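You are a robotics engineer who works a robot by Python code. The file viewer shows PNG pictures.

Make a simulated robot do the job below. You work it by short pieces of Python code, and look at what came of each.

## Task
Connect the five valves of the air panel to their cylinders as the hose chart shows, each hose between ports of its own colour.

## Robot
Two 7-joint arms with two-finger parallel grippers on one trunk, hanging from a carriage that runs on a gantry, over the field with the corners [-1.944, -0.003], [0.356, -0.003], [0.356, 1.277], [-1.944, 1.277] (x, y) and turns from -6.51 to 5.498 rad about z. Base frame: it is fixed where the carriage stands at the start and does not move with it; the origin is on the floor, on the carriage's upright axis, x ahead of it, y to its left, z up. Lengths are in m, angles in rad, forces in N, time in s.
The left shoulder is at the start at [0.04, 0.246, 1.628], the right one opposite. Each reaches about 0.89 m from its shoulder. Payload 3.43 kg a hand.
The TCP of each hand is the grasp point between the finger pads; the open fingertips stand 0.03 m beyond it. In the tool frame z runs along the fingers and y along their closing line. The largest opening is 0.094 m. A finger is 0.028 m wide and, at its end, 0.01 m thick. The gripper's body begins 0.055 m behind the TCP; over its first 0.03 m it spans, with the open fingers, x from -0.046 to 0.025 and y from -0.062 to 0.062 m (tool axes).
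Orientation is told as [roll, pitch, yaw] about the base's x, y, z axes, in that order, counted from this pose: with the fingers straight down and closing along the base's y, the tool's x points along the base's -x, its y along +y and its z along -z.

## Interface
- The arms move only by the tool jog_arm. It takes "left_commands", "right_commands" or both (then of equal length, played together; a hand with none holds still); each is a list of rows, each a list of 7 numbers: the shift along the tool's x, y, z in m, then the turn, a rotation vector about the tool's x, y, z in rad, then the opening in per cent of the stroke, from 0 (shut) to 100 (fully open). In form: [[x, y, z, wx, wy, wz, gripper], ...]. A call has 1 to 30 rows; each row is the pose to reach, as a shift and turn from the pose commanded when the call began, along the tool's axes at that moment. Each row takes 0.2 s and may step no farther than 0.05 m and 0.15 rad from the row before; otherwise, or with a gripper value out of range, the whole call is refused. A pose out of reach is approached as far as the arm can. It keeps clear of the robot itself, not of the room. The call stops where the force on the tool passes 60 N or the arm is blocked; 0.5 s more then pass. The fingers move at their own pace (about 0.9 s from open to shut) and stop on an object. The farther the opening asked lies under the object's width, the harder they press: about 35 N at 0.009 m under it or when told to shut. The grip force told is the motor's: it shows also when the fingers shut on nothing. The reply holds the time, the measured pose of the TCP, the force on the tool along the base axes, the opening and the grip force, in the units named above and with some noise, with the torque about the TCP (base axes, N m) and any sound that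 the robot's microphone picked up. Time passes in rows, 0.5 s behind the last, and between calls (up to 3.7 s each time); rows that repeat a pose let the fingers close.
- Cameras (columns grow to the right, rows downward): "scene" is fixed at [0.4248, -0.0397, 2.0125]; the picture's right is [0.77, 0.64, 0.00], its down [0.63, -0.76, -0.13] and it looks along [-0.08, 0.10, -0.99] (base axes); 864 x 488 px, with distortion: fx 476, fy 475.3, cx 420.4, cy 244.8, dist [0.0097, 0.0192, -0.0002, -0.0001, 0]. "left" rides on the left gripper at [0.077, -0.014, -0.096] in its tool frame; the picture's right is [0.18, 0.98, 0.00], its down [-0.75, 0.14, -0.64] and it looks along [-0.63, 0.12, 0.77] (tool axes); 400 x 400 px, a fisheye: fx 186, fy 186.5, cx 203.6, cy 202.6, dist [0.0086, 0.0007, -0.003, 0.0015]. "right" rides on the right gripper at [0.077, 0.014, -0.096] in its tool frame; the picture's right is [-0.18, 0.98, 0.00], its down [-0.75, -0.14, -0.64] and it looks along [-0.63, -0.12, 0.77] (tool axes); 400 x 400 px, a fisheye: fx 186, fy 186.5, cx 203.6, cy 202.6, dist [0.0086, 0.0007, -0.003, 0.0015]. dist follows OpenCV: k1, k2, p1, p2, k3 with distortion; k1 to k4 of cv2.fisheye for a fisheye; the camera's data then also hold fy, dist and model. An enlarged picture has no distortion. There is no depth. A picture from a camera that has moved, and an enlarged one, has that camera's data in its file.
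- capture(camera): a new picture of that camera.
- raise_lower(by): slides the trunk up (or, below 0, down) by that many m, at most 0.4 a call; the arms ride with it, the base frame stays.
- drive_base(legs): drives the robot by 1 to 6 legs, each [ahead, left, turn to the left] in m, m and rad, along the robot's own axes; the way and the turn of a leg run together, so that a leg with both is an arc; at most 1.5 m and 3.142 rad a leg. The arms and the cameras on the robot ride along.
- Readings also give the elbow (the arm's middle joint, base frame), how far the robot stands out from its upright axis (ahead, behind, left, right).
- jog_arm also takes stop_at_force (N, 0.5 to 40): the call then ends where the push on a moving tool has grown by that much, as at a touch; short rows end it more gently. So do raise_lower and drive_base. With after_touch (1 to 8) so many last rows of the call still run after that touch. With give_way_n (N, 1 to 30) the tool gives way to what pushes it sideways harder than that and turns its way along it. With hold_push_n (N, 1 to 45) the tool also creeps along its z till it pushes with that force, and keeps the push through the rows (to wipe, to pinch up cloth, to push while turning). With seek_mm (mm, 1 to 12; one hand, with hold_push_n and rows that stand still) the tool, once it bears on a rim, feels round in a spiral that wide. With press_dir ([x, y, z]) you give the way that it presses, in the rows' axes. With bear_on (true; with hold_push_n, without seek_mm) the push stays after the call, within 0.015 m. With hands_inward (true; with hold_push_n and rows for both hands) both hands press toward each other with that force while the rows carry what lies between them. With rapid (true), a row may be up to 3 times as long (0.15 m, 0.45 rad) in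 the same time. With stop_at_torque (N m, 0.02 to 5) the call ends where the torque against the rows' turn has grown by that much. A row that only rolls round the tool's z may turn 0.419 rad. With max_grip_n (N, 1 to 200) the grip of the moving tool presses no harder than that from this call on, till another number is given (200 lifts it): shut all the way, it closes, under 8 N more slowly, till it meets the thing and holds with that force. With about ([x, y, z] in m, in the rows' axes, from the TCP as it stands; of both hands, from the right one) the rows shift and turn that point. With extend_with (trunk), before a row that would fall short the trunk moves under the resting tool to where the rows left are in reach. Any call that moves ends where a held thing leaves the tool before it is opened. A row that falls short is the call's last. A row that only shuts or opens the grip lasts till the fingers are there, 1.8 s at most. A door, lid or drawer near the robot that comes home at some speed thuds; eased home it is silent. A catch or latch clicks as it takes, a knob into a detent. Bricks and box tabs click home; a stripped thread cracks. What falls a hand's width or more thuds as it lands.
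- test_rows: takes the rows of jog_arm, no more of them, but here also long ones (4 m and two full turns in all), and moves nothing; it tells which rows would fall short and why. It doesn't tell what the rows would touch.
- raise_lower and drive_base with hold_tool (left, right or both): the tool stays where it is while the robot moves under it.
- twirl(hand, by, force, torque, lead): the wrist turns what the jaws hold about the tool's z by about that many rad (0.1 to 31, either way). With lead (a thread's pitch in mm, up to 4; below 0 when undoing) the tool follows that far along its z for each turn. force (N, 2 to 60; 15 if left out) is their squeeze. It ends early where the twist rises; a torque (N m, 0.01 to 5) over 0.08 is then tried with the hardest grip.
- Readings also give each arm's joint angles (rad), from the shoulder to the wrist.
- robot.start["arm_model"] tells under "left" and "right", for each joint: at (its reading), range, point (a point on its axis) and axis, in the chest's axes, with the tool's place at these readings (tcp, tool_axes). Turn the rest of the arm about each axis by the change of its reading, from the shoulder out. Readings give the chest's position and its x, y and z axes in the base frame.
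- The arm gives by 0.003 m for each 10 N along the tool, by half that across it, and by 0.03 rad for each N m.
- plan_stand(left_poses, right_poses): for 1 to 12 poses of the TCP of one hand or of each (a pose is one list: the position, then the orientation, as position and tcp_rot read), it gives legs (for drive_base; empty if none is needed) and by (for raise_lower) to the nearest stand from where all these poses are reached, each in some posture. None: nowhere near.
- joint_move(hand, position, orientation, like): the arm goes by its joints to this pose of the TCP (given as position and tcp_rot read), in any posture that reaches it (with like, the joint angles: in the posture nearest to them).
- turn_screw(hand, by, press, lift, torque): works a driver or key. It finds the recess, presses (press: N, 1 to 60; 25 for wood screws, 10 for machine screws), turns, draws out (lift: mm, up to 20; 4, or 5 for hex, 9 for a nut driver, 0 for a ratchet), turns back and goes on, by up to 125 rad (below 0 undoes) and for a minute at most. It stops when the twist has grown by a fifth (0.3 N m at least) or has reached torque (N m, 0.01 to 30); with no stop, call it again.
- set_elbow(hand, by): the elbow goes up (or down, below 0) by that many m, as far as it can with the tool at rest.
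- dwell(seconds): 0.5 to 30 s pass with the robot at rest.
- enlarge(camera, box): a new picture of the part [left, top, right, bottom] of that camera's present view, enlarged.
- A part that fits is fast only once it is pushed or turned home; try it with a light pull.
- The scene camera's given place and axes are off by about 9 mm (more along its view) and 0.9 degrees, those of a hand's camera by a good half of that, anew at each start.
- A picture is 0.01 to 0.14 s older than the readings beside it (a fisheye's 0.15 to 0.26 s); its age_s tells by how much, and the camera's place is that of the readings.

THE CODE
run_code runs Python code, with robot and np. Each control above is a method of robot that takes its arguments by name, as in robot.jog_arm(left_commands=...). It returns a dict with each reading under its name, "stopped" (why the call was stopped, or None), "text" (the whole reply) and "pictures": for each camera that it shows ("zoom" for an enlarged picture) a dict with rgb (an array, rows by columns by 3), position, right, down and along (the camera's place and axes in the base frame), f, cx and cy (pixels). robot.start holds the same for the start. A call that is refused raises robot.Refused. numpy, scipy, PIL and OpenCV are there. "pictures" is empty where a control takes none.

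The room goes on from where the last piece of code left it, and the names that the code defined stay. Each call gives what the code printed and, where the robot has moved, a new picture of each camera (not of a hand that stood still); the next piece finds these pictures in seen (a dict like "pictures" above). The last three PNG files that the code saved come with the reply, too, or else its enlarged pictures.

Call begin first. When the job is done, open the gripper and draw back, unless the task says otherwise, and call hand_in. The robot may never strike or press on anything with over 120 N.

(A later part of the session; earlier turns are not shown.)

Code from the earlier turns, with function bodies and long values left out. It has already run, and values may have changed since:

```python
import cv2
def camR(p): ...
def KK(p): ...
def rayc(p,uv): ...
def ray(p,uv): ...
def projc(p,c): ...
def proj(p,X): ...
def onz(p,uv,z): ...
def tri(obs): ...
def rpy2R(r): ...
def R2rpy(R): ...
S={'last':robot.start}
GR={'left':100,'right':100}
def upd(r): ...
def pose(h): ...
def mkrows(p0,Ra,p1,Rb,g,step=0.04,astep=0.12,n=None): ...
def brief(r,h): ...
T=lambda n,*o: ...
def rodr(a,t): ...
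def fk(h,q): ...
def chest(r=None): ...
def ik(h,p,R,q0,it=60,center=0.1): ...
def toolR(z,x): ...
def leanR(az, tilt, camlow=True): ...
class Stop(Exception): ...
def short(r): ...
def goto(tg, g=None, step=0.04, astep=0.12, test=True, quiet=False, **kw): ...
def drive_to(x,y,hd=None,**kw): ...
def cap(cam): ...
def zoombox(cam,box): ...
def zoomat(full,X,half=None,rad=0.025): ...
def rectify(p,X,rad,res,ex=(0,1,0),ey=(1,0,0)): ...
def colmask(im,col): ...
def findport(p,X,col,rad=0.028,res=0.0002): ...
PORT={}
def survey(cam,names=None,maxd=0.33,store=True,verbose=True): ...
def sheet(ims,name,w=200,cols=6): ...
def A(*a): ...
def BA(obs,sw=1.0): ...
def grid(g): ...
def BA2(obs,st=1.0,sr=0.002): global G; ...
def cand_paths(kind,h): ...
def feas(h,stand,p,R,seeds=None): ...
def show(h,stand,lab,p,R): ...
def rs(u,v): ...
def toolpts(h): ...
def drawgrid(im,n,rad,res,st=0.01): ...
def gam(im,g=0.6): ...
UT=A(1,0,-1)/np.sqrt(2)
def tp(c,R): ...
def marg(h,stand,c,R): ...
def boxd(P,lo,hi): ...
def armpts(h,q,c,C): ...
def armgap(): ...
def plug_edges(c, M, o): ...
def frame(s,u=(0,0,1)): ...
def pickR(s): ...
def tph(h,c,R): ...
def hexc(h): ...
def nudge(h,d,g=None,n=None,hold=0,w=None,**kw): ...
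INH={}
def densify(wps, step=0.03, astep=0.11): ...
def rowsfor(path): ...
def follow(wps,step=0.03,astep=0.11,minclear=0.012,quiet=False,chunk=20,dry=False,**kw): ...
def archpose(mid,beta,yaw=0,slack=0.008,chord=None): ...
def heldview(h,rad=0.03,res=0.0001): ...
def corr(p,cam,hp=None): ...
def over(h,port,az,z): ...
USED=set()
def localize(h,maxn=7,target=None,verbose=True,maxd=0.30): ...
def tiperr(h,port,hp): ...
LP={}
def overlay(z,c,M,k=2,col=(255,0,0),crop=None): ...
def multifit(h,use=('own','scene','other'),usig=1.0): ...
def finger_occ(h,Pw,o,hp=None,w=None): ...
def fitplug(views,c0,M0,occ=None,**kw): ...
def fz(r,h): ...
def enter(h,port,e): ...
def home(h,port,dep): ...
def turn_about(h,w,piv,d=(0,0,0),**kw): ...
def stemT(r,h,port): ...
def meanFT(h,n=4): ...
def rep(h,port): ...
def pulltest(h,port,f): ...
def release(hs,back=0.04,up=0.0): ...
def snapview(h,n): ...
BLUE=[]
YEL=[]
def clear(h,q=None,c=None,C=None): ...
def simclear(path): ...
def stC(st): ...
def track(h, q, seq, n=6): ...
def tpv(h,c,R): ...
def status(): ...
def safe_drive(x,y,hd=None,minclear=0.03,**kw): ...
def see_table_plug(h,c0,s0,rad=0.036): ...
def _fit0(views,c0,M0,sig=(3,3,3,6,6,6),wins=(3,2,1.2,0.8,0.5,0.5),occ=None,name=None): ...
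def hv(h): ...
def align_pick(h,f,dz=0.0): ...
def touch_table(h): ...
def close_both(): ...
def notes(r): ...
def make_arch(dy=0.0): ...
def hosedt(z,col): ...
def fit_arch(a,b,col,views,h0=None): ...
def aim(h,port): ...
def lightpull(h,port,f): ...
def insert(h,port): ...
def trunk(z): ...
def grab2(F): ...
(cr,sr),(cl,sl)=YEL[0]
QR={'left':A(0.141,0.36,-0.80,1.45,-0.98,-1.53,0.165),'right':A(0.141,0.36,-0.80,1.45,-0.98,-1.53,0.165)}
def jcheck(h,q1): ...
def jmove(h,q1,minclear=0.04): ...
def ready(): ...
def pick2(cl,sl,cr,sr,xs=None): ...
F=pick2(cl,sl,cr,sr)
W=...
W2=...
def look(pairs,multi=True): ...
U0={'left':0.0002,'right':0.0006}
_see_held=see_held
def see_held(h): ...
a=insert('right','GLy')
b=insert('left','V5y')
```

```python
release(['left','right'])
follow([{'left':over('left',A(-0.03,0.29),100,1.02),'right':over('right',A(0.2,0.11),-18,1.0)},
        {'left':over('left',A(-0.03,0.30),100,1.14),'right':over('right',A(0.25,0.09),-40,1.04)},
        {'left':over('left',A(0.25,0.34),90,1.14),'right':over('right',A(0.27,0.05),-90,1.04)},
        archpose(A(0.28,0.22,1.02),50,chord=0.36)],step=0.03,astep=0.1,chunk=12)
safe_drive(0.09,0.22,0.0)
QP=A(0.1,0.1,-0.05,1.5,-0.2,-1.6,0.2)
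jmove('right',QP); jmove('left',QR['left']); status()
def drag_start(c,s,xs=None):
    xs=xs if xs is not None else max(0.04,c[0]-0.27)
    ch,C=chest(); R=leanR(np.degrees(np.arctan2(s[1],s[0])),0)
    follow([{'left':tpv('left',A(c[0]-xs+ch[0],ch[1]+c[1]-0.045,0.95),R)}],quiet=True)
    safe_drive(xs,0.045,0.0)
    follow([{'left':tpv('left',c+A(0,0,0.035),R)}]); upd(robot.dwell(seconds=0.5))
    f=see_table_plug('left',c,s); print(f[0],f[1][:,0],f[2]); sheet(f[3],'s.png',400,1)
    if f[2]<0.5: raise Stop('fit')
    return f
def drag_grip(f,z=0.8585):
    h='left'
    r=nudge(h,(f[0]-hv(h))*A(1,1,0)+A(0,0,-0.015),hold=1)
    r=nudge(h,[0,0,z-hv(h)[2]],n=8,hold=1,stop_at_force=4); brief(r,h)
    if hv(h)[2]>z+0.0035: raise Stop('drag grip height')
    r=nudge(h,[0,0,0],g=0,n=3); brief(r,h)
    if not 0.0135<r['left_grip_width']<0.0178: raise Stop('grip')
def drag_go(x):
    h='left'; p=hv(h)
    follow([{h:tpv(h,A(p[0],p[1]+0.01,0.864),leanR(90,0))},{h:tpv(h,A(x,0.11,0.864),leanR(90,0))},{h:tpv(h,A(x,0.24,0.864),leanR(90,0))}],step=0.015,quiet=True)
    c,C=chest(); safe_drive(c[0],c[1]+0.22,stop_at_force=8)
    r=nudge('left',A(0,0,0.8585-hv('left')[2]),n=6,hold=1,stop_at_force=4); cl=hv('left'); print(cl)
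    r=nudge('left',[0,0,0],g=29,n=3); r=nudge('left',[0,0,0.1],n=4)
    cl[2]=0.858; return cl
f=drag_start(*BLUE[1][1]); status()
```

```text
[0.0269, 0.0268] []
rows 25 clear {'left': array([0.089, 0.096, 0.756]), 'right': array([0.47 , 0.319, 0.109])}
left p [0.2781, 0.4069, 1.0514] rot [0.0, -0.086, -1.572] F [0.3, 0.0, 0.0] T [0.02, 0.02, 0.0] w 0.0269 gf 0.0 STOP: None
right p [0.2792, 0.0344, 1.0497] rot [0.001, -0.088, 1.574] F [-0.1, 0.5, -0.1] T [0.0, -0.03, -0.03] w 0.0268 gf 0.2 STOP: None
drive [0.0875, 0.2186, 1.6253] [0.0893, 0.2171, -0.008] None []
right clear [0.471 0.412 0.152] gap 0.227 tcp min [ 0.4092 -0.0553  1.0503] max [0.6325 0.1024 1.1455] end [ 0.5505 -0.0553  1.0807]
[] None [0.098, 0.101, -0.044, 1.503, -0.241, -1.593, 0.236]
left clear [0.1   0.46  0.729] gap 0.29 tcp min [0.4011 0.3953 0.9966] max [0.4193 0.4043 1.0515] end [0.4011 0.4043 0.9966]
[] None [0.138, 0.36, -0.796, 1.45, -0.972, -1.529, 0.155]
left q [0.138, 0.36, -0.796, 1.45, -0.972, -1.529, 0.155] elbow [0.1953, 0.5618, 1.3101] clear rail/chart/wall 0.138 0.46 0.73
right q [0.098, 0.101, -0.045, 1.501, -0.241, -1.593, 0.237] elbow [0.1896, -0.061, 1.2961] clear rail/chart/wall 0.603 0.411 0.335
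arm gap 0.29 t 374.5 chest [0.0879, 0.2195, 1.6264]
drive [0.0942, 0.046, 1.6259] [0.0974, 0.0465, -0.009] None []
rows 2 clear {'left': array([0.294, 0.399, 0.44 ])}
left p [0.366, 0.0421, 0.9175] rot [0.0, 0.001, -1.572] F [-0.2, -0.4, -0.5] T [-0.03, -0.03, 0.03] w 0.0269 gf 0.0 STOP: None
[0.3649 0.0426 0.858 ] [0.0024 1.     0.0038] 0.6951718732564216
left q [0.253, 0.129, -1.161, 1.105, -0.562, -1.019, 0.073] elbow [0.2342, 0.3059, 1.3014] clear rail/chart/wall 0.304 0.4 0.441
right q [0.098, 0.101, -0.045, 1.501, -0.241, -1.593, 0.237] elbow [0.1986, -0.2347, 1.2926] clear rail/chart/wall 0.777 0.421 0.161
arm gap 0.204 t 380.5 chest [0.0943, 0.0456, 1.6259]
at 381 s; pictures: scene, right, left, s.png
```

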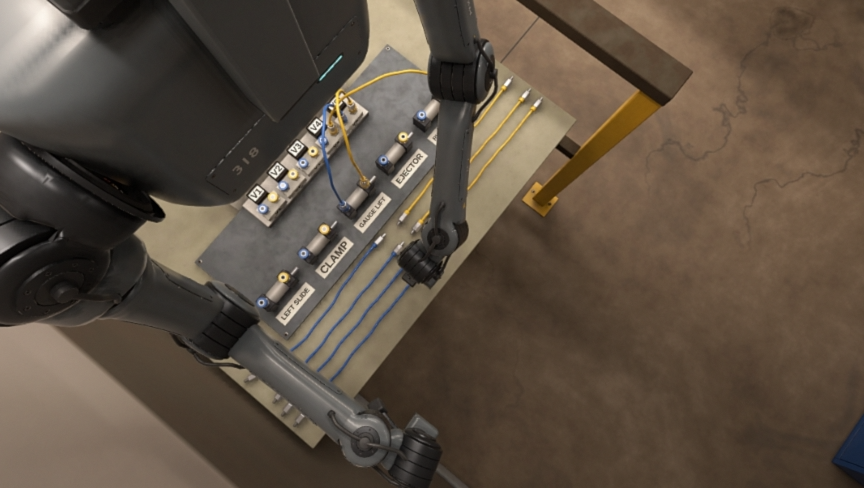

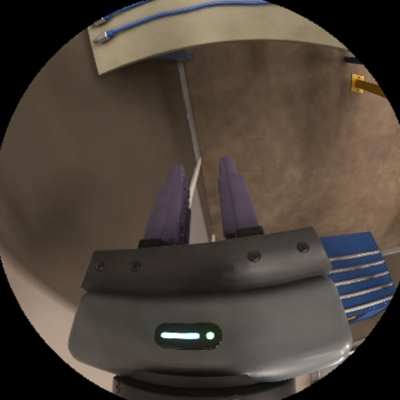

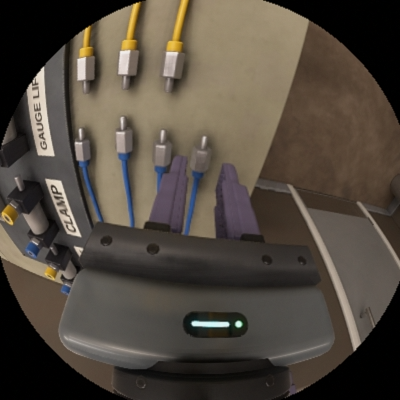

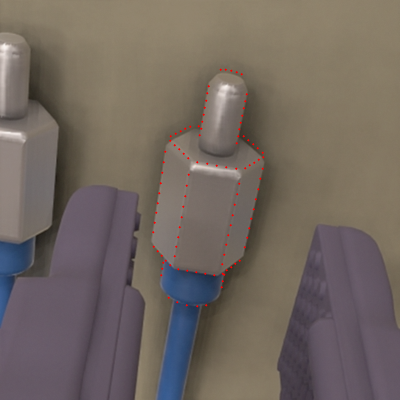

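```python
drag_grip(f); cl=drag_go(0.367)
ready(); cr=A(0.369,cl[1]-0.4425,0.858)
F=pick2(cl,A(0,1,0),cr,A(0,-1,0)); grab2(F)
```

```text
left p [0.3622, 0.0412, 0.8804] rot [0.0, 0.001, -1.572] F [0.4, -0.1, -0.4] T [0.01, 0.02, 0.04] w 0.0269 gf 0.1 STOP: None
left p [0.3623, 0.0411, 0.8805] rot [0.0, 0.001, -1.572] F [0.1, -0.3, 0.8] T [0.04, -0.04, 0.0] w 0.0169 gf 35.1 STOP: None
drive [0.0949, 0.2618, 1.6266] [0.0945, 0.2637, -0.01] None []
[0.3678 0.4548 0.8595]
left clear [0.044 0.442 0.77 ] gap 0.29 tcp min [0.3652 0.4452 0.983 ] max [0.4087 0.4543 0.9971] end [0.4087 0.4452 0.9971]
[] None [0.147, 0.36, -0.805, 1.447, -1.012, -1.529, 0.197]
right clear [0.414 0.416 0.311] gap 0.114 tcp min [ 0.4052 -0.0139  0.997 ] max [0.5564 0.0763 1.0807] end [0.4052 0.0719 0.997 ]
[] None [0.143, 0.36, -0.805, 1.447, -0.979, -1.532, 0.166]
drive [0.073, 0.2327, 1.626] [0.0722, 0.2317, -0.009] None []
rows 2 clear {'left': array([0.152, 0.395, 0.7  ]), 'right': array([0.388, 0.393, 0.362])}
left p [0.3663, 0.4348, 0.9034] rot [0.003, 0.783, -1.571] F [0.5, 0.2, -0.1] T [0.04, -0.01, 0.0] w 0.0267 gf 0.1 STOP: None
right p [0.3669, 0.0314, 0.903] rot [-0.003, 0.79, 1.564] F [0.3, 0.2, -0.6] T [0.01, 0.03, 0.01] w 0.0268 gf 0.0 STOP: None
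left [0.3663 0.4558 0.8579] [-0.0012  1.     -0.0004] 0.74
right [0.3703 0.0125 0.858 ] [ 0.0052 -1.      0.0015] 0.75
left [ -0.3   0.3 -14.1] 0.77
['stopped in row 13 (left hand): the force on the tool changed']
left touch z 0.8576 F [-0.3, -0.6, 0.2] True
right [ -0.7   0.  -14.4] 0.74
['stopped in row 11 (right hand): the force on the tool change']
right touch z 0.8575 F [0.6, 0.5, 0.3] True
[(0.0169, 35.7), (0.017, 35.6)] []
left q [0.38, 0.08, -1.314, 0.663, -0.618, -1.41, 0.154] elbow [0.2489, 0.473, 1.2985] clear rail/chart/wall 0.151 0.388 0.703
right q [0.393, 0.04, -1.328, 0.611, -0.578, -1.401, 0.112] elbow [0.2479, 0.0024, 1.3022] clear rail/chart/wall 0.387 0.389 0.382
arm gap 0.025 t 419.0 chest [0.0733, 0.2333, 1.6132]
left held: d(s,u,y) [-0.7  0.7 -0.3] tilt [-0.1 -0.4] roll -3.7 q 0.75 w 0.0169
right held: d(s,u,y) [-0.3  0.6 -0. ] tilt [-0.1  0.2] roll 4.8 q 0.83 w 0.017
at 419 s; pictures: scene, right, left, s.png
```

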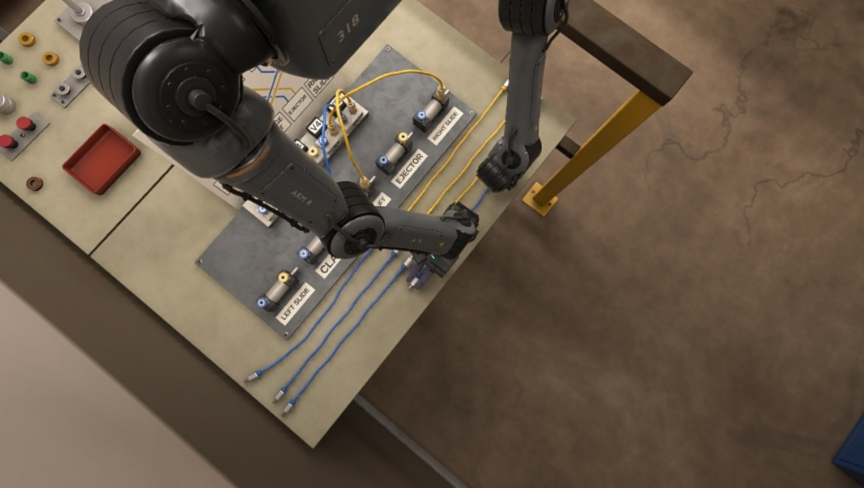

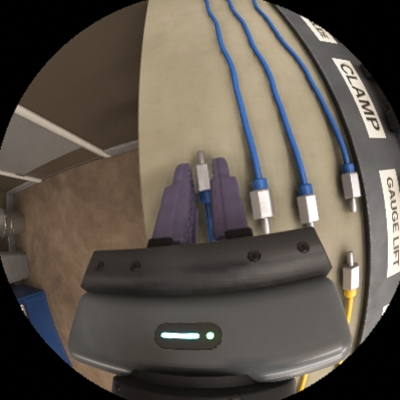

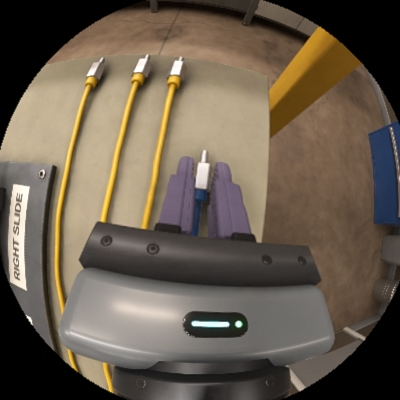

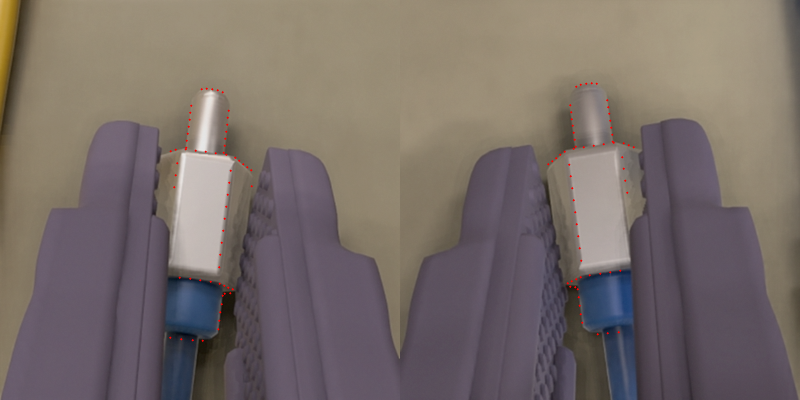

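```python
make_arch(0.0); trunk(1.628)
safe_drive(-0.02,0.27,0.0); status()
W=[{'left':over('left',A(0.30,0.37),65,1.10),'right':over('right',A(0.24,0.10),-90,1.15)},
   {'left':over('left',A(0.22,0.345),35,1.12),'right':over('right',A(0.12,0.10),-92,1.16)},
   {'left':over('left',A(0.16,0.335),15,1.11),'right':over('right',A(-0.018,0.115),-95,1.15)}]
W2=[{'left':over('left',A(0.145,0.335),15,1.02),'right':over('right',A(-0.018,0.122),-95,1.03)},
    {'left':over('left','RSb',15,0.98),'right':over('right',A(-0.014,0.132),-95,0.985)},
    {'left':over('left','RSb',15,0.968),'right':over('right','V4b',-95,0.968)}]
follow(W+W2,dry=True)
follow(W,step=0.025,astep=0.08,chunk=10); status()
```

```text
rows 26 clear {'left': array([0.057, 0.39 , 0.702]), 'right': array([0.386, 0.366, 0.166])}
left p [0.368, 0.3845, 1.0375] rot [0.006, -0.789, -1.575] F [-0.6, 0.1, 0.1] T [0.01, 0.01, 0.02] w 0.0169 gf 34.9 STOP: None
right p [0.366, 0.0856, 1.0365] rot [-0.007, -0.786, 1.572] F [-0.6, 0.2, 0.1] T [-0.01, -0.01, -0.01] w 0.017 gf 34.9 STOP: None
Traceback (most recent call last):
  File "code80", line 2, in <module>
    safe_drive(-0.02,0.27,0.0); status()
    ~~~~~~~~~~^^^^^^^^^^^^^^^^
  File "code63", line 10, in safe_drive
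    if m<minclear: raise Stop(f'drive clearance {m}')
                   ^^^^^^^^^^^^^^^^^^^^^^^^^^^^^^^^^^
Stop: drive clearance 0.029
at 425 s; pictures: scene, right, left
```

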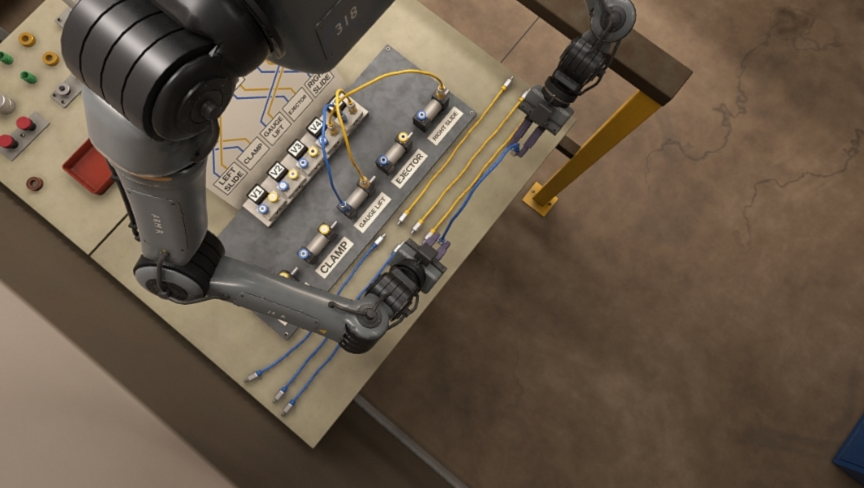

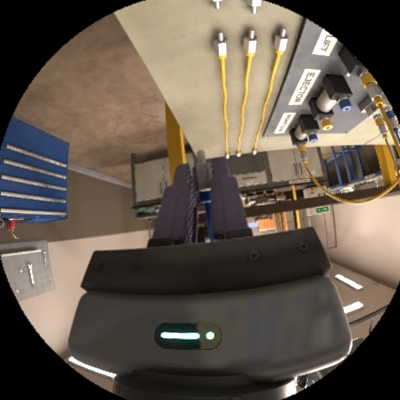

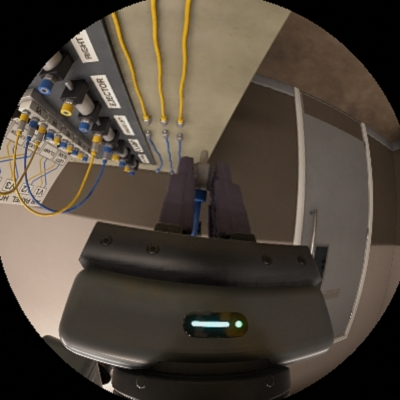

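```python
safe_drive(-0.02,0.25,0.0); status()
W=[{'left':over('left',A(0.30,0.36),65,1.10),'right':over('right',A(0.24,0.10),-90,1.15)},
   {'left':over('left',A(0.22,0.345),35,1.12),'right':over('right',A(0.12,0.10),-92,1.16)},
   {'left':over('left',A(0.16,0.335),15,1.11),'right':over('right',A(-0.018,0.115),-95,1.15)}]
W2=[{'left':over('left',A(0.145,0.335),15,1.02),'right':over('right',A(-0.018,0.122),-95,1.03)},
    {'left':over('left','RSb',15,0.98),'right':over('right',A(-0.014,0.132),-95,0.985)},
    {'left':over('left','RSb',15,0.968),'right':over('right','V4b',-95,0.968)}]
follow(W+W2,dry=True)
follow(W,step=0.025,astep=0.08,chunk=10); status()
```

```text
drive [-0.0188, 0.2513, 1.6254] [-0.0183, 0.2513, -0.012] None []
left q [-0.094, 0.632, -0.435, 1.604, -1.063, -0.166, -0.044] elbow [0.0242, 0.6863, 1.343] clear rail/chart/wall 0.05 0.392 0.859
right q [-0.075, 0.602, -0.438, 1.588, -1.091, -0.19, -0.058] elbow [0.0233, -0.1774, 1.3395] clear rail/chart/wall 0.507 0.304 0.219
arm gap 0.301 t 428.0 chest [-0.0193, 0.2514, 1.6254]
rows 23 clear {'left': array([0.054, 0.284, 0.756]), 'right': array([0.499, 0.088, 0.072])}
every row is in reach
rows 19 clear {'left': array([0.053, 0.39 , 0.756]), 'right': array([0.513, 0.193, 0.071])}
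left p [0.1825, 0.3413, 1.1322] rot [0.0, -0.784, -2.874] F [-0.1, -0.9, 0.4] T [0.0, -0.03, 0.03] w 0.0169 gf 35.3 STOP: None
right p [-0.0208, 0.0908, 1.1679] rot [0.007, -0.787, 1.477] F [-0.1, 0.4, -0.4] T [-0.02, 0.0, -0.02] w 0.017 gf 34.6 STOP: None
left q [0.988, 0.511, -1.773, 1.709, -1.253, 0.211, -0.15] elbow [0.2787, 0.6309, 1.4505] clear rail/chart/wall 0.205 0.391 0.757
right q [-0.649, 1.346, -1.068, 2.34, 0.089, -0.159, -0.143] elbow [-0.033, -0.321, 1.5337] clear rail/chart/wall 0.533 0.191 0.076
arm gap 0.306 t 434.2 chest [-0.0209, 0.2516, 1.6271]
at 434 s; pictures: scene, right, left
```

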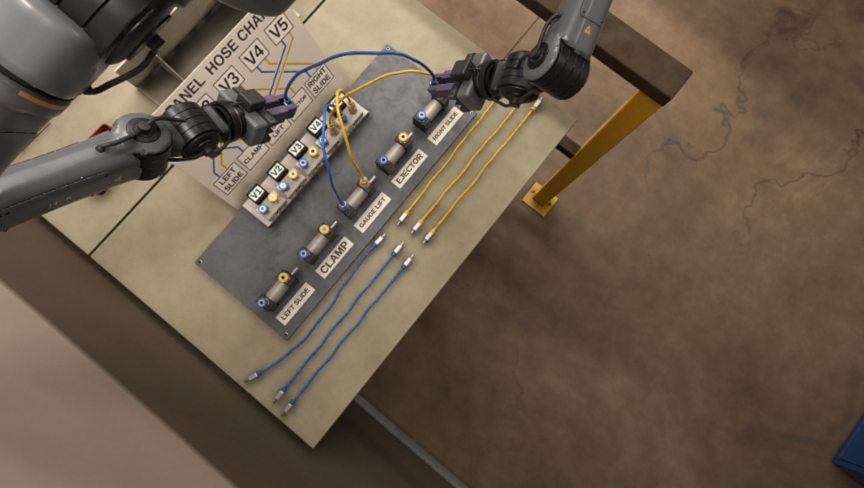

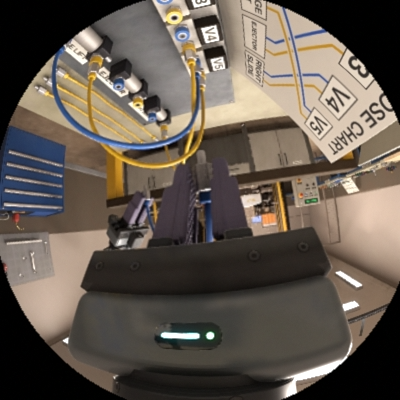

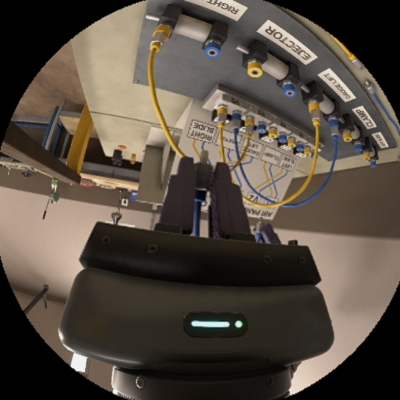

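```python
follow(W2,step=0.015,astep=0.08); upd(robot.dwell(seconds=0.7)); status()
look((('left','RSb'),('right','V4b')))
```

```text
rows 14 clear {'left': array([0.17 , 0.284, 0.756]), 'right': array([0.499, 0.088, 0.079])}
left p [0.1548, 0.3416, 0.9839] rot [0.002, -0.787, -2.884] F [0.7, 0.0, -0.5] T [-0.01, 0.02, 0.0] w 0.0169 gf 35.3 STOP: None
right p [-0.0139, 0.1138, 0.9889] rot [-0.003, -0.783, 1.484] F [0.9, -0.3, 0.1] T [-0.03, -0.01, -0.01] w 0.017 gf 35.2 STOP: None
left q [0.784, 0.302, -1.916, 1.19, -1.084, 0.225, -0.443] elbow [0.2499, 0.5646, 1.3836] clear rail/chart/wall 0.17 0.281 0.758
right q [-0.443, 0.885, -1.079, 1.716, -0.12, 0.01, -0.195] elbow [-0.07, -0.2402, 1.4071] clear rail/chart/wall 0.496 0.09 0.156
arm gap 0.266 t 438.1 chest [-0.0209, 0.2516, 1.6271]
left loc ['RSb', 'EJy', 'EJb'] corr mm/mrad [ 1.1  0.8 -0.4  1.9 -0.4  2.2] sd [0.53 0.21 0.28] res [0.02 0.02 0.01]
left held: d(s,u,y) [-0.8  0.7 -0.3] tilt [-0.   0.2] roll -0.2 q 0.85 w 0.0169
left RSb tip-port mm [ 0.99  1.41 16.84] along lean/lat 1.32 -1.14 axis [ 0.001 -0.001 -1.   ]
right loc ['V4b', 'V3b', 'V3y', 'EJb'] corr mm/mrad [ 1.   0.4 -0.4  0.9 -0.3 -1.4] sd [0.14 0.28 0.21] res [0.02 0.06 0.05 0.01]
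right held: d(s,u,y) [-0.4  0.7  0.2] tilt [-0.  -0.4] roll -1.0 q 0.82 w 0.017
right V4b tip-port mm [ 2.2   1.49 21.02] along lean/lat -1.65 -2.1 axis [ 0.008 -0.002 -1.   ]
left ('own', 'scene') d(s,u,y) [-0.67  0.22 -0.2 ] tilt [0.6 0.2] tip u 0.48 q 0.66
right ('own', 'scene') d(s,u,y) [-0.36  0.63  0.02] tilt [-0.3  0.1] tip u 0.52 q 0.67
at 438 s; pictures: scene, right, left, s.png
```

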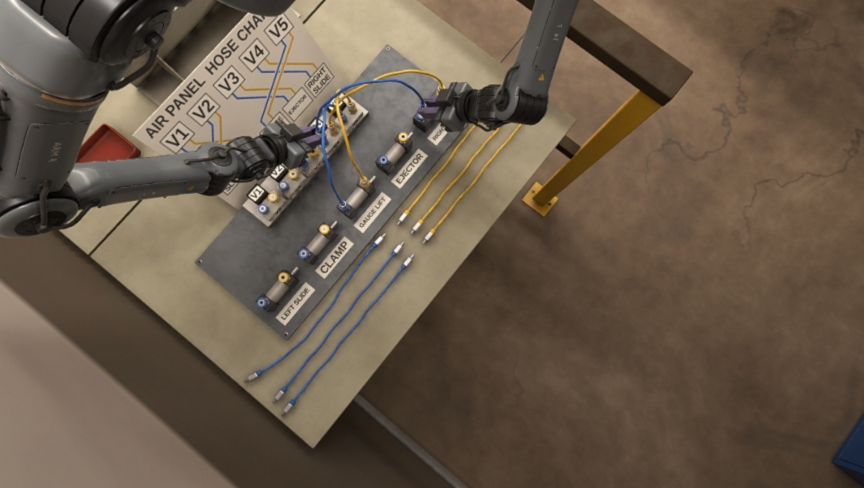

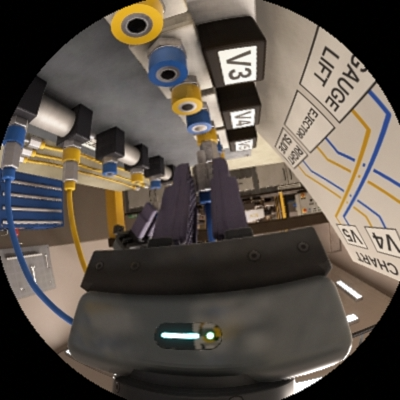

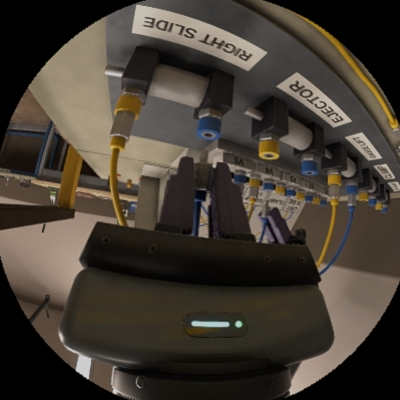

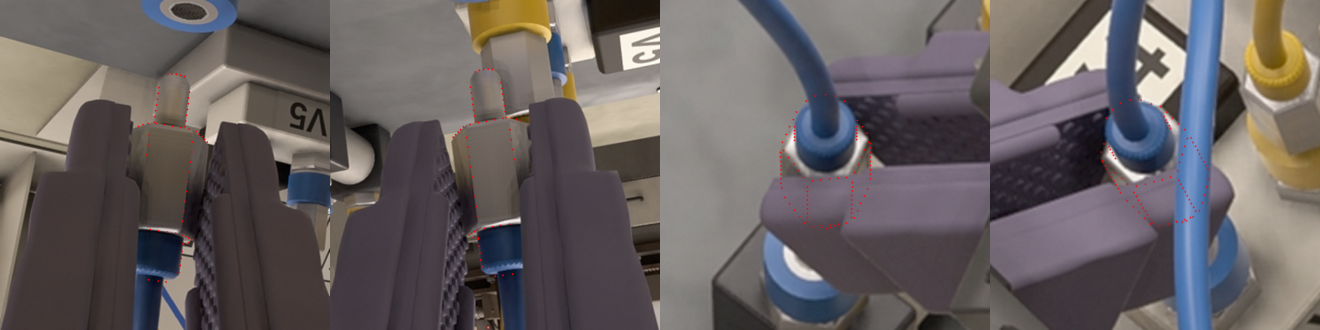

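```python
a=insert('right','V4b'); b=insert('left','RSb'); sheet([a,b],'s.png',400,2)
```

```text
right loc ['V4b', 'V3b', 'V3y', 'EJb'] corr mm/mrad [ 1.   0.5 -0.4  0.9 -0.3 -1.4] sd [0.14 0.28 0.21] res [0.02 0.06 0.05 0.01]
right V4b tip-port mm [ 2.2   1.5  21.01] along lean/lat -1.66 -2.1 axis [ 0.008 -0.002 -1.   ]
right loc ['V4b', 'V2y', 'V3b', 'V3y', 'EJb'] corr mm/mrad [ 1.1  0.  -1.1  0.9 -0.4 -1.4] sd [0.11 0.16 0.13] res [0.08 0.04 0.08 0.02 0.02]
right V4b tip-port mm [0.58 0.19 8.28] along lean/lat -0.23 -0.58 axis [ 0.008 -0.002 -1.   ]
['stopped in row 10 (right hand): the force on the tool change']
right V4b entry depth mm 4.7 F [0.6, 0.0, 0.1] False
['heard: snap']
right push F [ 1.21 -2.37 17.07] hex z 0.9352 [-0.02  0.03 -0.01]
right push F [ 1.01 -3.07 19.97] hex z 0.9352
right light pull F [ 0.68  0.38 -7.83]
right rest F [ 1.01 -0.79  4.04] OK
left loc ['RSb', 'EJy', 'EJb'] corr mm/mrad [ 1.2  0.8 -1.   1.8 -0.5  1.9] sd [0.53 0.21 0.28] res [0.02 0.02 0.01]
left RSb tip-port mm [ 1.34  1.21 16.97] along lean/lat 1.62 -0.85 axis [ 0.001 -0.001 -1.   ]
left loc ['RSb', 'EJy', 'EJb'] corr mm/mrad [ 1.6 -0.1 -0.8  1.7 -0.5  2.2] sd [0.53 0.22 0.25] res [0.01 0.02 0.01]
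left RSb tip-port mm [ 0.3  -0.42  8.62] along lean/lat 0.19 0.47 axis [ 0.001 -0.002 -1.   ]
['stopped in row 10 (left hand): the force on the tool changed']
left RSb entry depth mm 4.9 F [0.6, 0.2, -5.0] False
['heard: snap']
left push F [-0.53  0.65 19.44] hex z 0.9343 [ 0.01 -0.04 -0.01]
left light pull F [-0.89 -1.5  -4.56]
left rest F [-1.09 -0.36  3.48] OK
at 462 s; pictures: scene, right, left, s.png
```

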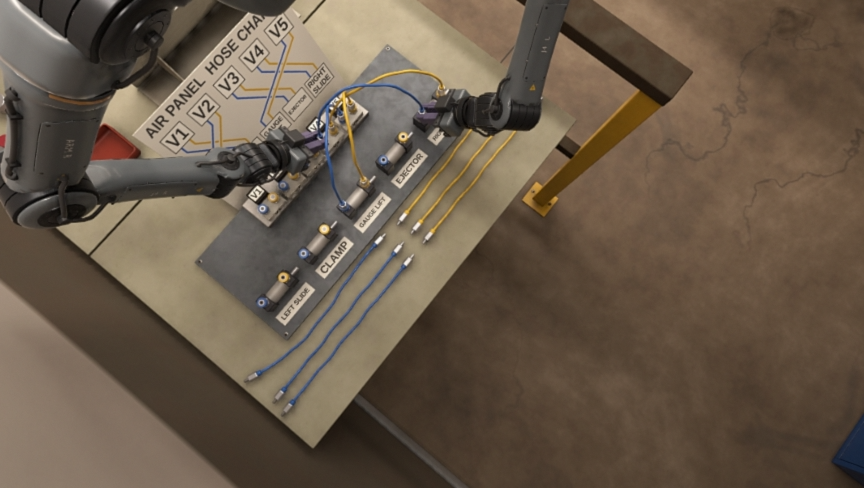

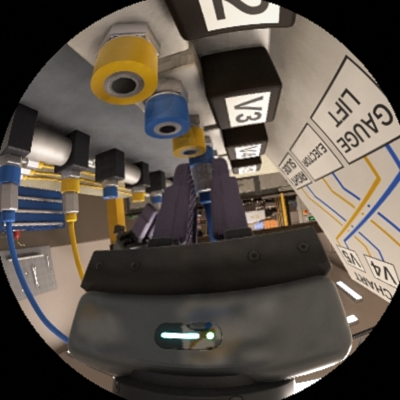

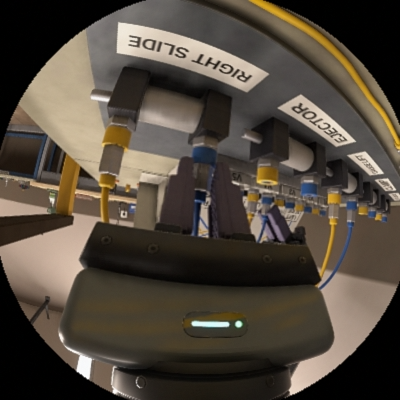

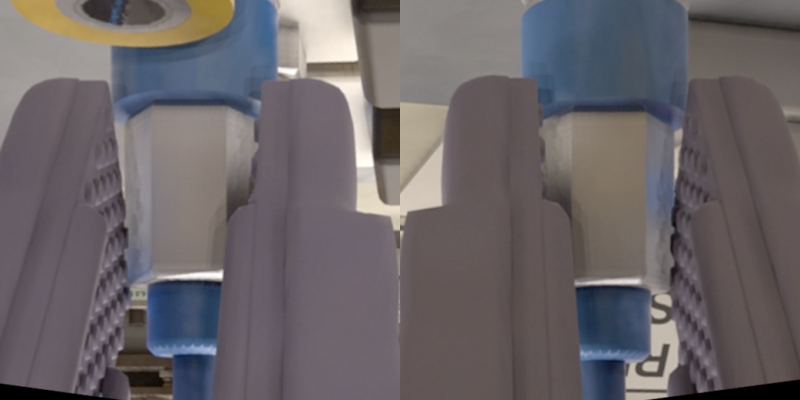

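```python
def repress(h,f):
    r=nudge(h,[0,0,-(16.5-f[2])/3300],n=4,hold=3); f=fz(r,h); r2=nudge(h,[0,0,(f[2]-2)/3400],n=3,hold=2); print(h,'repress',f,'rest',fz(r2,h))
def lightpull(h,port,f):
    r=nudge(h,[0,0,(f[2]+4.5)/3400],n=5,hold=3); f=fz(r,h)
    for k in range(2):
        if f[2]>-3.5: r=nudge(h,[0,0,(f[2]+5)/3400],n=1,hold=3); f=fz(r,h)
    ok=f[2]<-3; print(h,'light pull F',f,'OK' if ok else 'NOT HELD'); repress(h,f)
    if ok: USED.add(port)
    return ok
repress('right',A(0,0,4))
release(['left','right'])
follow([{'left':over('left',A(0.2,0.345),15,1.0),'right':over('right',A(-0.015,0.05),-92,0.99)},
        {'left':over('left',A(0.26,0.35),40,1.03),'right':over('right',A(0.0,0.0),-90,1.0)},
        {'left':over('left',A(0.29,0.37),65,1.03),'right':over('right',A(0.25,0.0),-90,1.0)},
        archpose(A(0.30,0.22,1.02),50,chord=0.36)],step=0.03,astep=0.1,chunk=8)
safe_drive(0.07,0.22,0.0); ready()
(cr,sr),(cl,sl)=YEL[1]
F=pick2(cl,sl,cr,sr); grab2(F)
```

```text
right repress [ 0.86 -2.49  8.98] rest [ 0.7  -1.83  5.5 ]
[0.027, 0.0267] []
rows 26 clear {'left': array([0.067, 0.32 , 0.764]), 'right': array([0.528, 0.089, 0.093])}
left p [0.3001, 0.4064, 1.0502] rot [-0.004, -0.091, -1.569] F [0.1, 1.2, -0.3] T [-0.01, 0.04, 0.01] w 0.027 gf 0.1 STOP: None
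right p [0.2986, 0.0353, 1.0506] rot [0.001, -0.087, 1.572] F [-0.1, -1.0, 0.0] T [0.0, 0.01, 0.0] w 0.0267 gf 0.0 STOP: None
drive [0.0707, 0.2189, 1.6283] [0.0726, 0.2172, -0.011] None []
left clear [0.121 0.446 0.727] gap 0.224 tcp min [0.3849 0.3563 0.9988] max [0.4255 0.4025 1.0511] end [0.3849 0.4025 0.9988]
[] None [0.136, 0.356, -0.791, 1.456, -0.981, -1.536, 0.162]
right clear [0.456 0.408 0.15 ] gap 0.113 tcp min [0.3813 0.0034 0.9985] max [0.4073 0.029  1.0519] end [0.3813 0.029  0.9985]
[] None [0.138, 0.361, -0.794, 1.452, -0.981, -1.531, 0.157]
drive [0.0311, 0.3425, 1.6279] [0.029, 0.3462, -0.015] None []
rows 2 clear {'left': array([0.045, 0.38 , 0.808]), 'right': array([0.279, 0.352, 0.469])}
left p [0.3276, 0.5419, 0.9042] rot [0.002, 0.786, -1.572] F [-0.2, 0.0, -0.3] T [-0.01, 0.01, 0.0] w 0.027 gf 0.0 STOP: None
right p [0.3272, 0.1415, 0.9032] rot [-0.001, 0.787, 1.562] F [-0.1, -0.1, 0.0] T [0.01, 0.04, 0.01] w 0.0267 gf 0.1 STOP: None
left [0.3266 0.5649 0.8579] [ 0.0013  1.     -0.0036] 0.75
right [0.3264 0.1229 0.8579] [ 0.     -1.      0.0003] 0.76
left [ -0.3   0.8 -13.2] 0.67
['stopped in row 8 (left hand): the force on the tool changed ']
left touch z 0.8577 F [-0.4, -0.9, -0.2] True
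right [ -0.6  -0.1 -15.8] 0.84
['stopped in row 13 (right hand): the force on the tool change']
right touch z 0.8567 F [-0.2, -0.3, 1.2] True
[(0.0171, 35.4), (0.0169, 36.1)] []
left q [0.375, 0.079, -1.304, 0.668, -0.592, -1.426, 0.126] elbow [0.207, 0.5824, 1.2995] clear rail/chart/wall 0.042 0.373 0.812
right q [0.387, 0.052, -1.318, 0.634, -0.585, -1.414, 0.113] elbow [0.2025, 0.1095, 1.2996] clear rail/chart/wall 0.278 0.346 0.493
arm gap 0.024 t 499.4 chest [0.0317, 0.3444, 1.6106]
left held: d(s,u,y) [ 0.6  0.7 -0.3] tilt [-0.1 -0.3] roll -3.5 q 0.71 w 0.0171
right held: d(s,u,y) [ 0.4  0.7 -0.1] tilt [-0.  -0.4] roll 4.5 q 0.8 w 0.0169
at 499 s; pictures: scene, right, left, s.png
```

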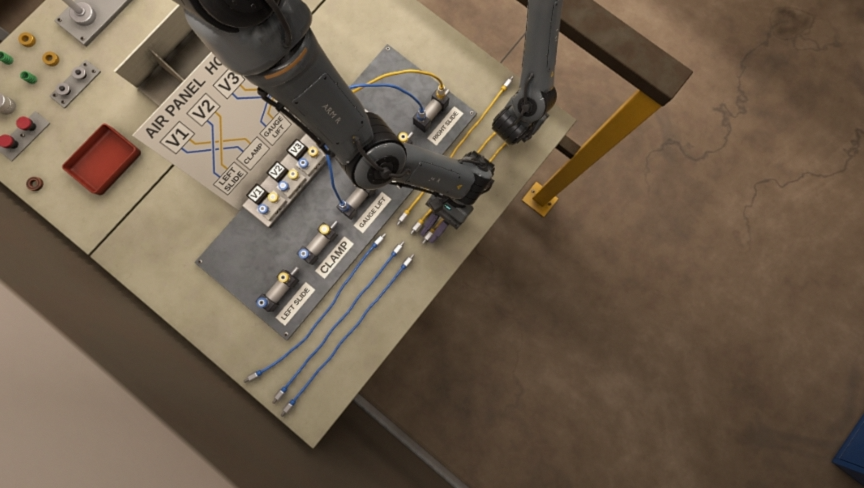

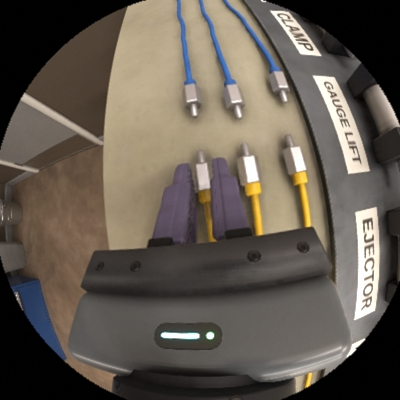

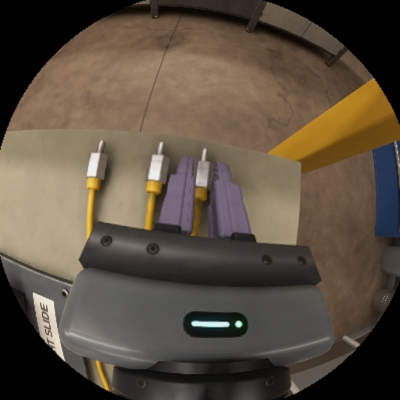

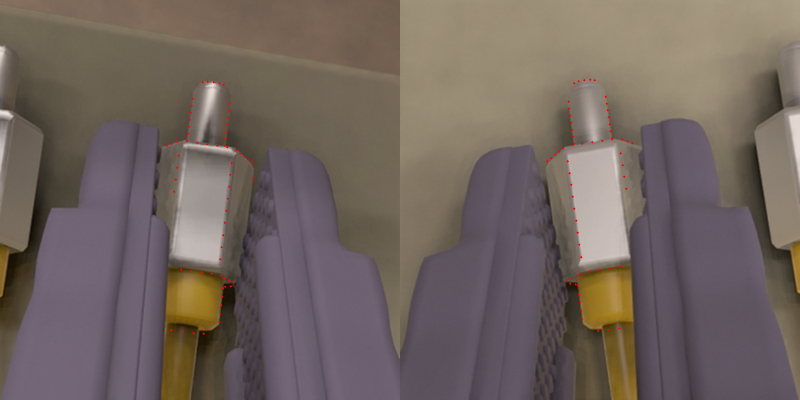

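```python
make_arch(-0.11); trunk(1.628)
safe_drive(0.0,0.27,0.0); status()
W=[{'left':over('left',A(0.30,0.31),65,1.10),'right':over('right',A(0.24,0.08),-90,1.15)},
   {'left':over('left',A(0.23,0.28),35,1.12),'right':over('right',A(0.12,0.075),-92,1.155)},
   {'left':over('left',A(0.16,0.265),12,1.12),'right':over('right',A(-0.015,0.08),-93,1.145)}]
W2=[{'left':over('left',A(0.145,0.264),12,1.02),'right':over('right',A(-0.016,0.086),-93,1.03)},
    {'left':over('left','EJy',12,0.98),'right':over('right',A(-0.014,0.096),-93,0.985)},
    {'left':over('left','EJy',12,0.968),'right':over('right','V3y',-93,0.968)}]
follow(W+W2,dry=True)
follow(W,step=0.025,astep=0.08,chunk=7,minclear=0.03); status()
follow(W2,step=0.015,astep=0.08); upd(robot.dwell(seconds=0.7)); status()
look((('left','EJy'),('right','V3y')))
def seatview(h,n,rad=0.03,hp=None):
    z=corr(zoomat(cap(h),PORT[n]+A(0,0,0.008),rad=rad+0.004)['raw'],h,hp or LP[h]); d=(z['position']-PORT[n])*A(1,1,0); d/=np.linalg.norm(d)
    im,k=rectify(z,PORT[n]+A(0,0,0.008),rad,0.00012,ex=np.cross(A(0,0,1),d),ey=A(0,0,-1)); im=gam(im).copy(); cv2.putText(im,n,(5,25),0,0.8,(255,0,0),2); return im
sheet([seatview('right','V4b')]+[seatview('left',n) for n in('V4b','V4y','V5b','V5y','RSb')],'t.png',400,3)
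```

```text
rows 26 clear {'left': array([0.041, 0.376, 0.809]), 'right': array([0.277, 0.348, 0.225])}
left p [0.3253, 0.3812, 1.0356] rot [0.001, -0.785, -1.572] F [0.3, 0.4, -0.7] T [0.02, 0.02, 0.04] w 0.0171 gf 35.0 STOP: None
right p [0.3255, 0.0853, 1.0372] rot [-0.001, -0.786, 1.573] F [-0.6, -0.2, -0.6] T [0.0, -0.01, 0.0] w 0.0169 gf 34.6 STOP: None
drive [0.0011, 0.2692, 1.6269] [-0.0014, 0.266, 0.001] None []
left q [-0.093, 0.358, -0.436, 1.593, -1.063, -0.436, -0.07] elbow [0.0403, 0.6242, 1.3022] clear rail/chart/wall 0.092 0.39 0.767
right q [-0.058, 0.815, -0.435, 1.496, -1.11, 0.063, -0.117] elbow [0.0572, -0.2115, 1.3816] clear rail/chart/wall 0.598 0.362 0.18
arm gap 0.3 t 508.4 chest [0.001, 0.2687, 1.6269]
rows 22 clear {'left': array([0.105, 0.283, 0.681]), 'right': array([0.535, 0.092, 0.08 ])}
every row is in reach
rows 19 clear {'left': array([0.103, 0.396, 0.682]), 'right': array([0.567, 0.196, 0.08 ])}
Traceback (most recent call last):
  File "code85", line 10, in <module>
    follow(W,step=0.025,astep=0.08,chunk=7,minclear=0.03); status()
    ~~~~~~^^^^^^^^^^^^^^^^^^^^^^^^^^^^^^^^^^^^^^^^^^^^^^^
  File "code29", line 36, in follow
    if 'every row is in reach' not in t['text']: raise Stop(f'test (from row {i}): '+t['text'])
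                                                 ^^^^^^^^^^^^^^^^^^^^^^^^^^^^^^^^^^^^^^^^^^^^^^
Stop: test (from row 14): right hand would fall short: row 5 (row 5: joint 1, 5 at its end (1 is at the shoulder); short by 0.025 m and 0.0 rad; another posture of the arm reaches the last pose; with extend_with the robot looks for a place from which the rows are in reach)
at 513 s; pictures: scene, right, left
```

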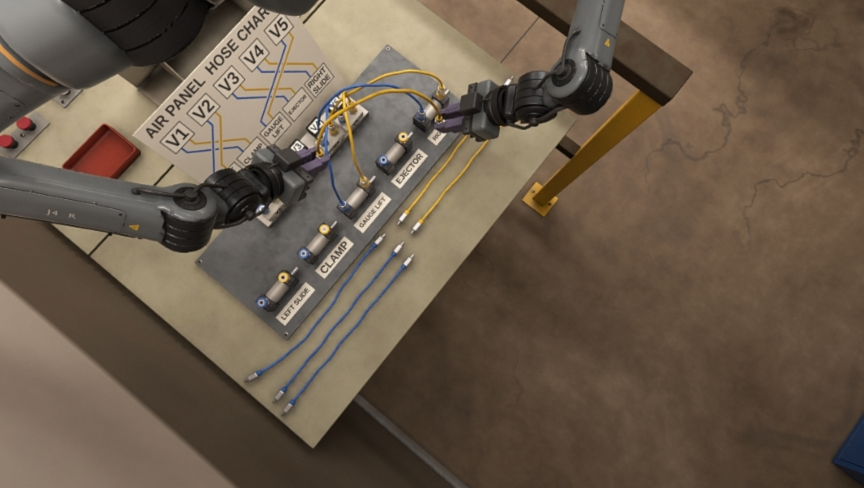

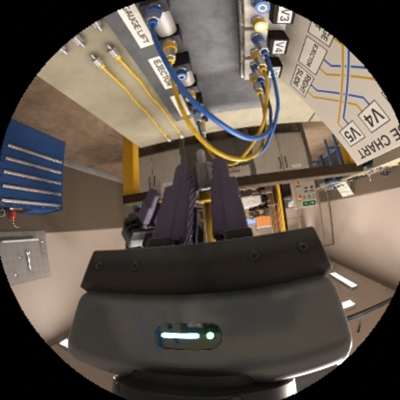

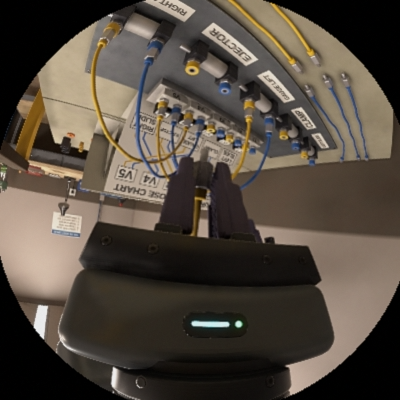

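```python
status(); print(hexc('left'),hexc('right'))
safe_drive(-0.07,0.27); print(hexc('left'),hexc('right'))
follow(W[-1:]+W2,dry=True)
```

```text
left q [0.799, 0.438, -1.449, 1.609, -1.328, 0.091, 0.014] elbow [0.2731, 0.632, 1.4067] clear rail/chart/wall 0.227 0.435 0.719
right q [-1.148, 1.007, 0.115, 2.299, -0.731, -0.051, -0.014] elbow [-0.1058, -0.2642, 1.5277] clear rail/chart/wall 0.574 0.294 0.129
arm gap 0.268 t 512.4 chest [0.0012, 0.2688, 1.6273]
[0.2181 0.2779 1.1207] [0.0981 0.0735 1.1529]
drive [-0.0693, 0.2707, 1.626] [-0.0684, 0.2651, 0.004] None []
[0.1482 0.2797 1.121 ] [0.0277 0.0759 1.1535]
rows 11 clear {'left': array([0.239, 0.283, 0.681]), 'right': array([0.535, 0.092, 0.173])}
every row is in reach
at 515 s; pictures: scene, right, left
```

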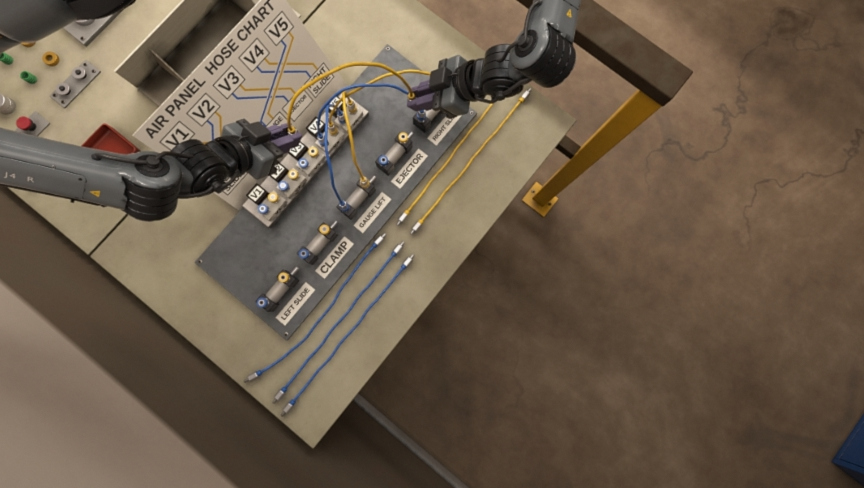

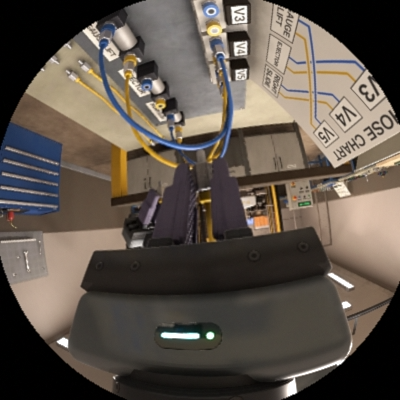

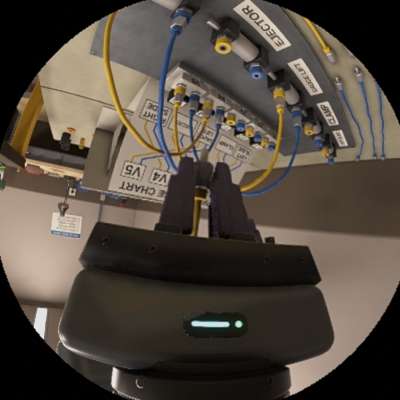

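```python
follow(W[-1:],step=0.02); follow(W2,step=0.015,astep=0.08); upd(robot.dwell(seconds=0.7)); status()
look((('left','EJy'),('right','V3y')))
def seatview(h,n,rad=0.03,hp=None):
    z=corr(zoomat(cap(h),PORT[n]+A(0,0,0.008),rad=rad+0.004)['raw'],h,hp or LP[h]); d=(z['position']-PORT[n])*A(1,1,0); d/=np.linalg.norm(d)
    im,k=rectify(z,PORT[n]+A(0,0,0.008),rad,0.00012,ex=np.cross(A(0,0,1),d),ey=A(0,0,-1)); im=gam(im).copy(); cv2.putText(im,n,(5,25),0,0.8,(255,0,0),2); return im
sheet([seatview('right','V4b')]+[seatview('left',n) for n in('V4b','V4y','V5b','V5y','RSb')],'t.png',400,3)
```

```text
rows 4 clear {'left': array([0.239, 0.385, 0.682]), 'right': array([0.567, 0.196, 0.173])}
left p [0.1835, 0.2707, 1.1393] rot [-0.003, -0.789, -2.932] F [-0.4, 0.5, 0.0] T [0.0, -0.02, 0.0] w 0.0171 gf 35.0 STOP: None
right p [-0.0162, 0.0575, 1.1632] rot [0.0, -0.785, 1.519] F [-0.7, -0.6, -0.5] T [-0.02, 0.02, 0.01] w 0.0169 gf 35.1 STOP: None
rows 14 clear {'left': array([0.247, 0.283, 0.681]), 'right': array([0.535, 0.092, 0.209])}
left p [0.1555, 0.2706, 0.988] rot [-0.001, -0.783, -2.931] F [-0.2, -0.2, -0.6] T [-0.01, 0.02, 0.01] w 0.0171 gf 34.8 STOP: None
right p [-0.0158, 0.0774, 0.9886] rot [0.0, -0.785, 1.519] F [-1.0, 1.2, -0.1] T [-0.03, -0.02, 0.01] w 0.0169 gf 35.6 STOP: None
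left q [0.873, -0.08, -2.103, 0.81, -1.075, 0.501, -0.412] elbow [0.2169, 0.4633, 1.3968] clear rail/chart/wall 0.253 0.285 0.681
right q [-0.773, 0.457, -0.052, 1.618, -0.972, -0.148, -0.613] elbow [-0.2189, -0.1251, 1.3854] clear rail/chart/wall 0.535 0.093 0.271
arm gap 0.238 t 521.2 chest [-0.0693, 0.2702, 1.627]
left loc ['EJy', 'EJb'] corr mm/mrad [ 2.1 -0.9 -0.4  1.1 -0.8  2.5] sd [0.54 0.19 0.29] res [0.02 0.03]
left held: d(s,u,y) [ 0.7  0.7 -0.1] tilt [ 0.  -0.6] roll -1.0 q 0.82 w 0.0171
left EJy tip-port mm [ 2.38  0.6  19.35] along lean/lat 2.52 -0.12 axis [ 0.001  0.012 -1.   ]
right loc ['V3y', 'V2y', 'V3b'] corr mm/mrad [ 0.3 -0.6 -0.3  0.7 -0.1 -1.2] sd [0.22 0.44 0.33] res [0.01 0.03 0.04]
right held: d(s,u,y) [0.3 0.7 0.1] tilt [ 0.1 -0.1] roll -1.1 q 0.84 w 0.0169
right V3y tip-port mm [-1.67 -0.39 20.36] along lean/lat 0.47 1.66 axis [ 0.    -0.001 -1.   ]
left ('own', 'scene') d(s,u,y) [0.89 0.32 0.03] tilt [ 0.9 -0.8] tip u 0.69 q 0.66
right ('own', 'scene') d(s,u,y) [0.22 0.94 0.18] tilt [0.1 0. ] tip u 0.99 q 0.65
at 521 s; pictures: scene, right, left, s.png, t.png
```

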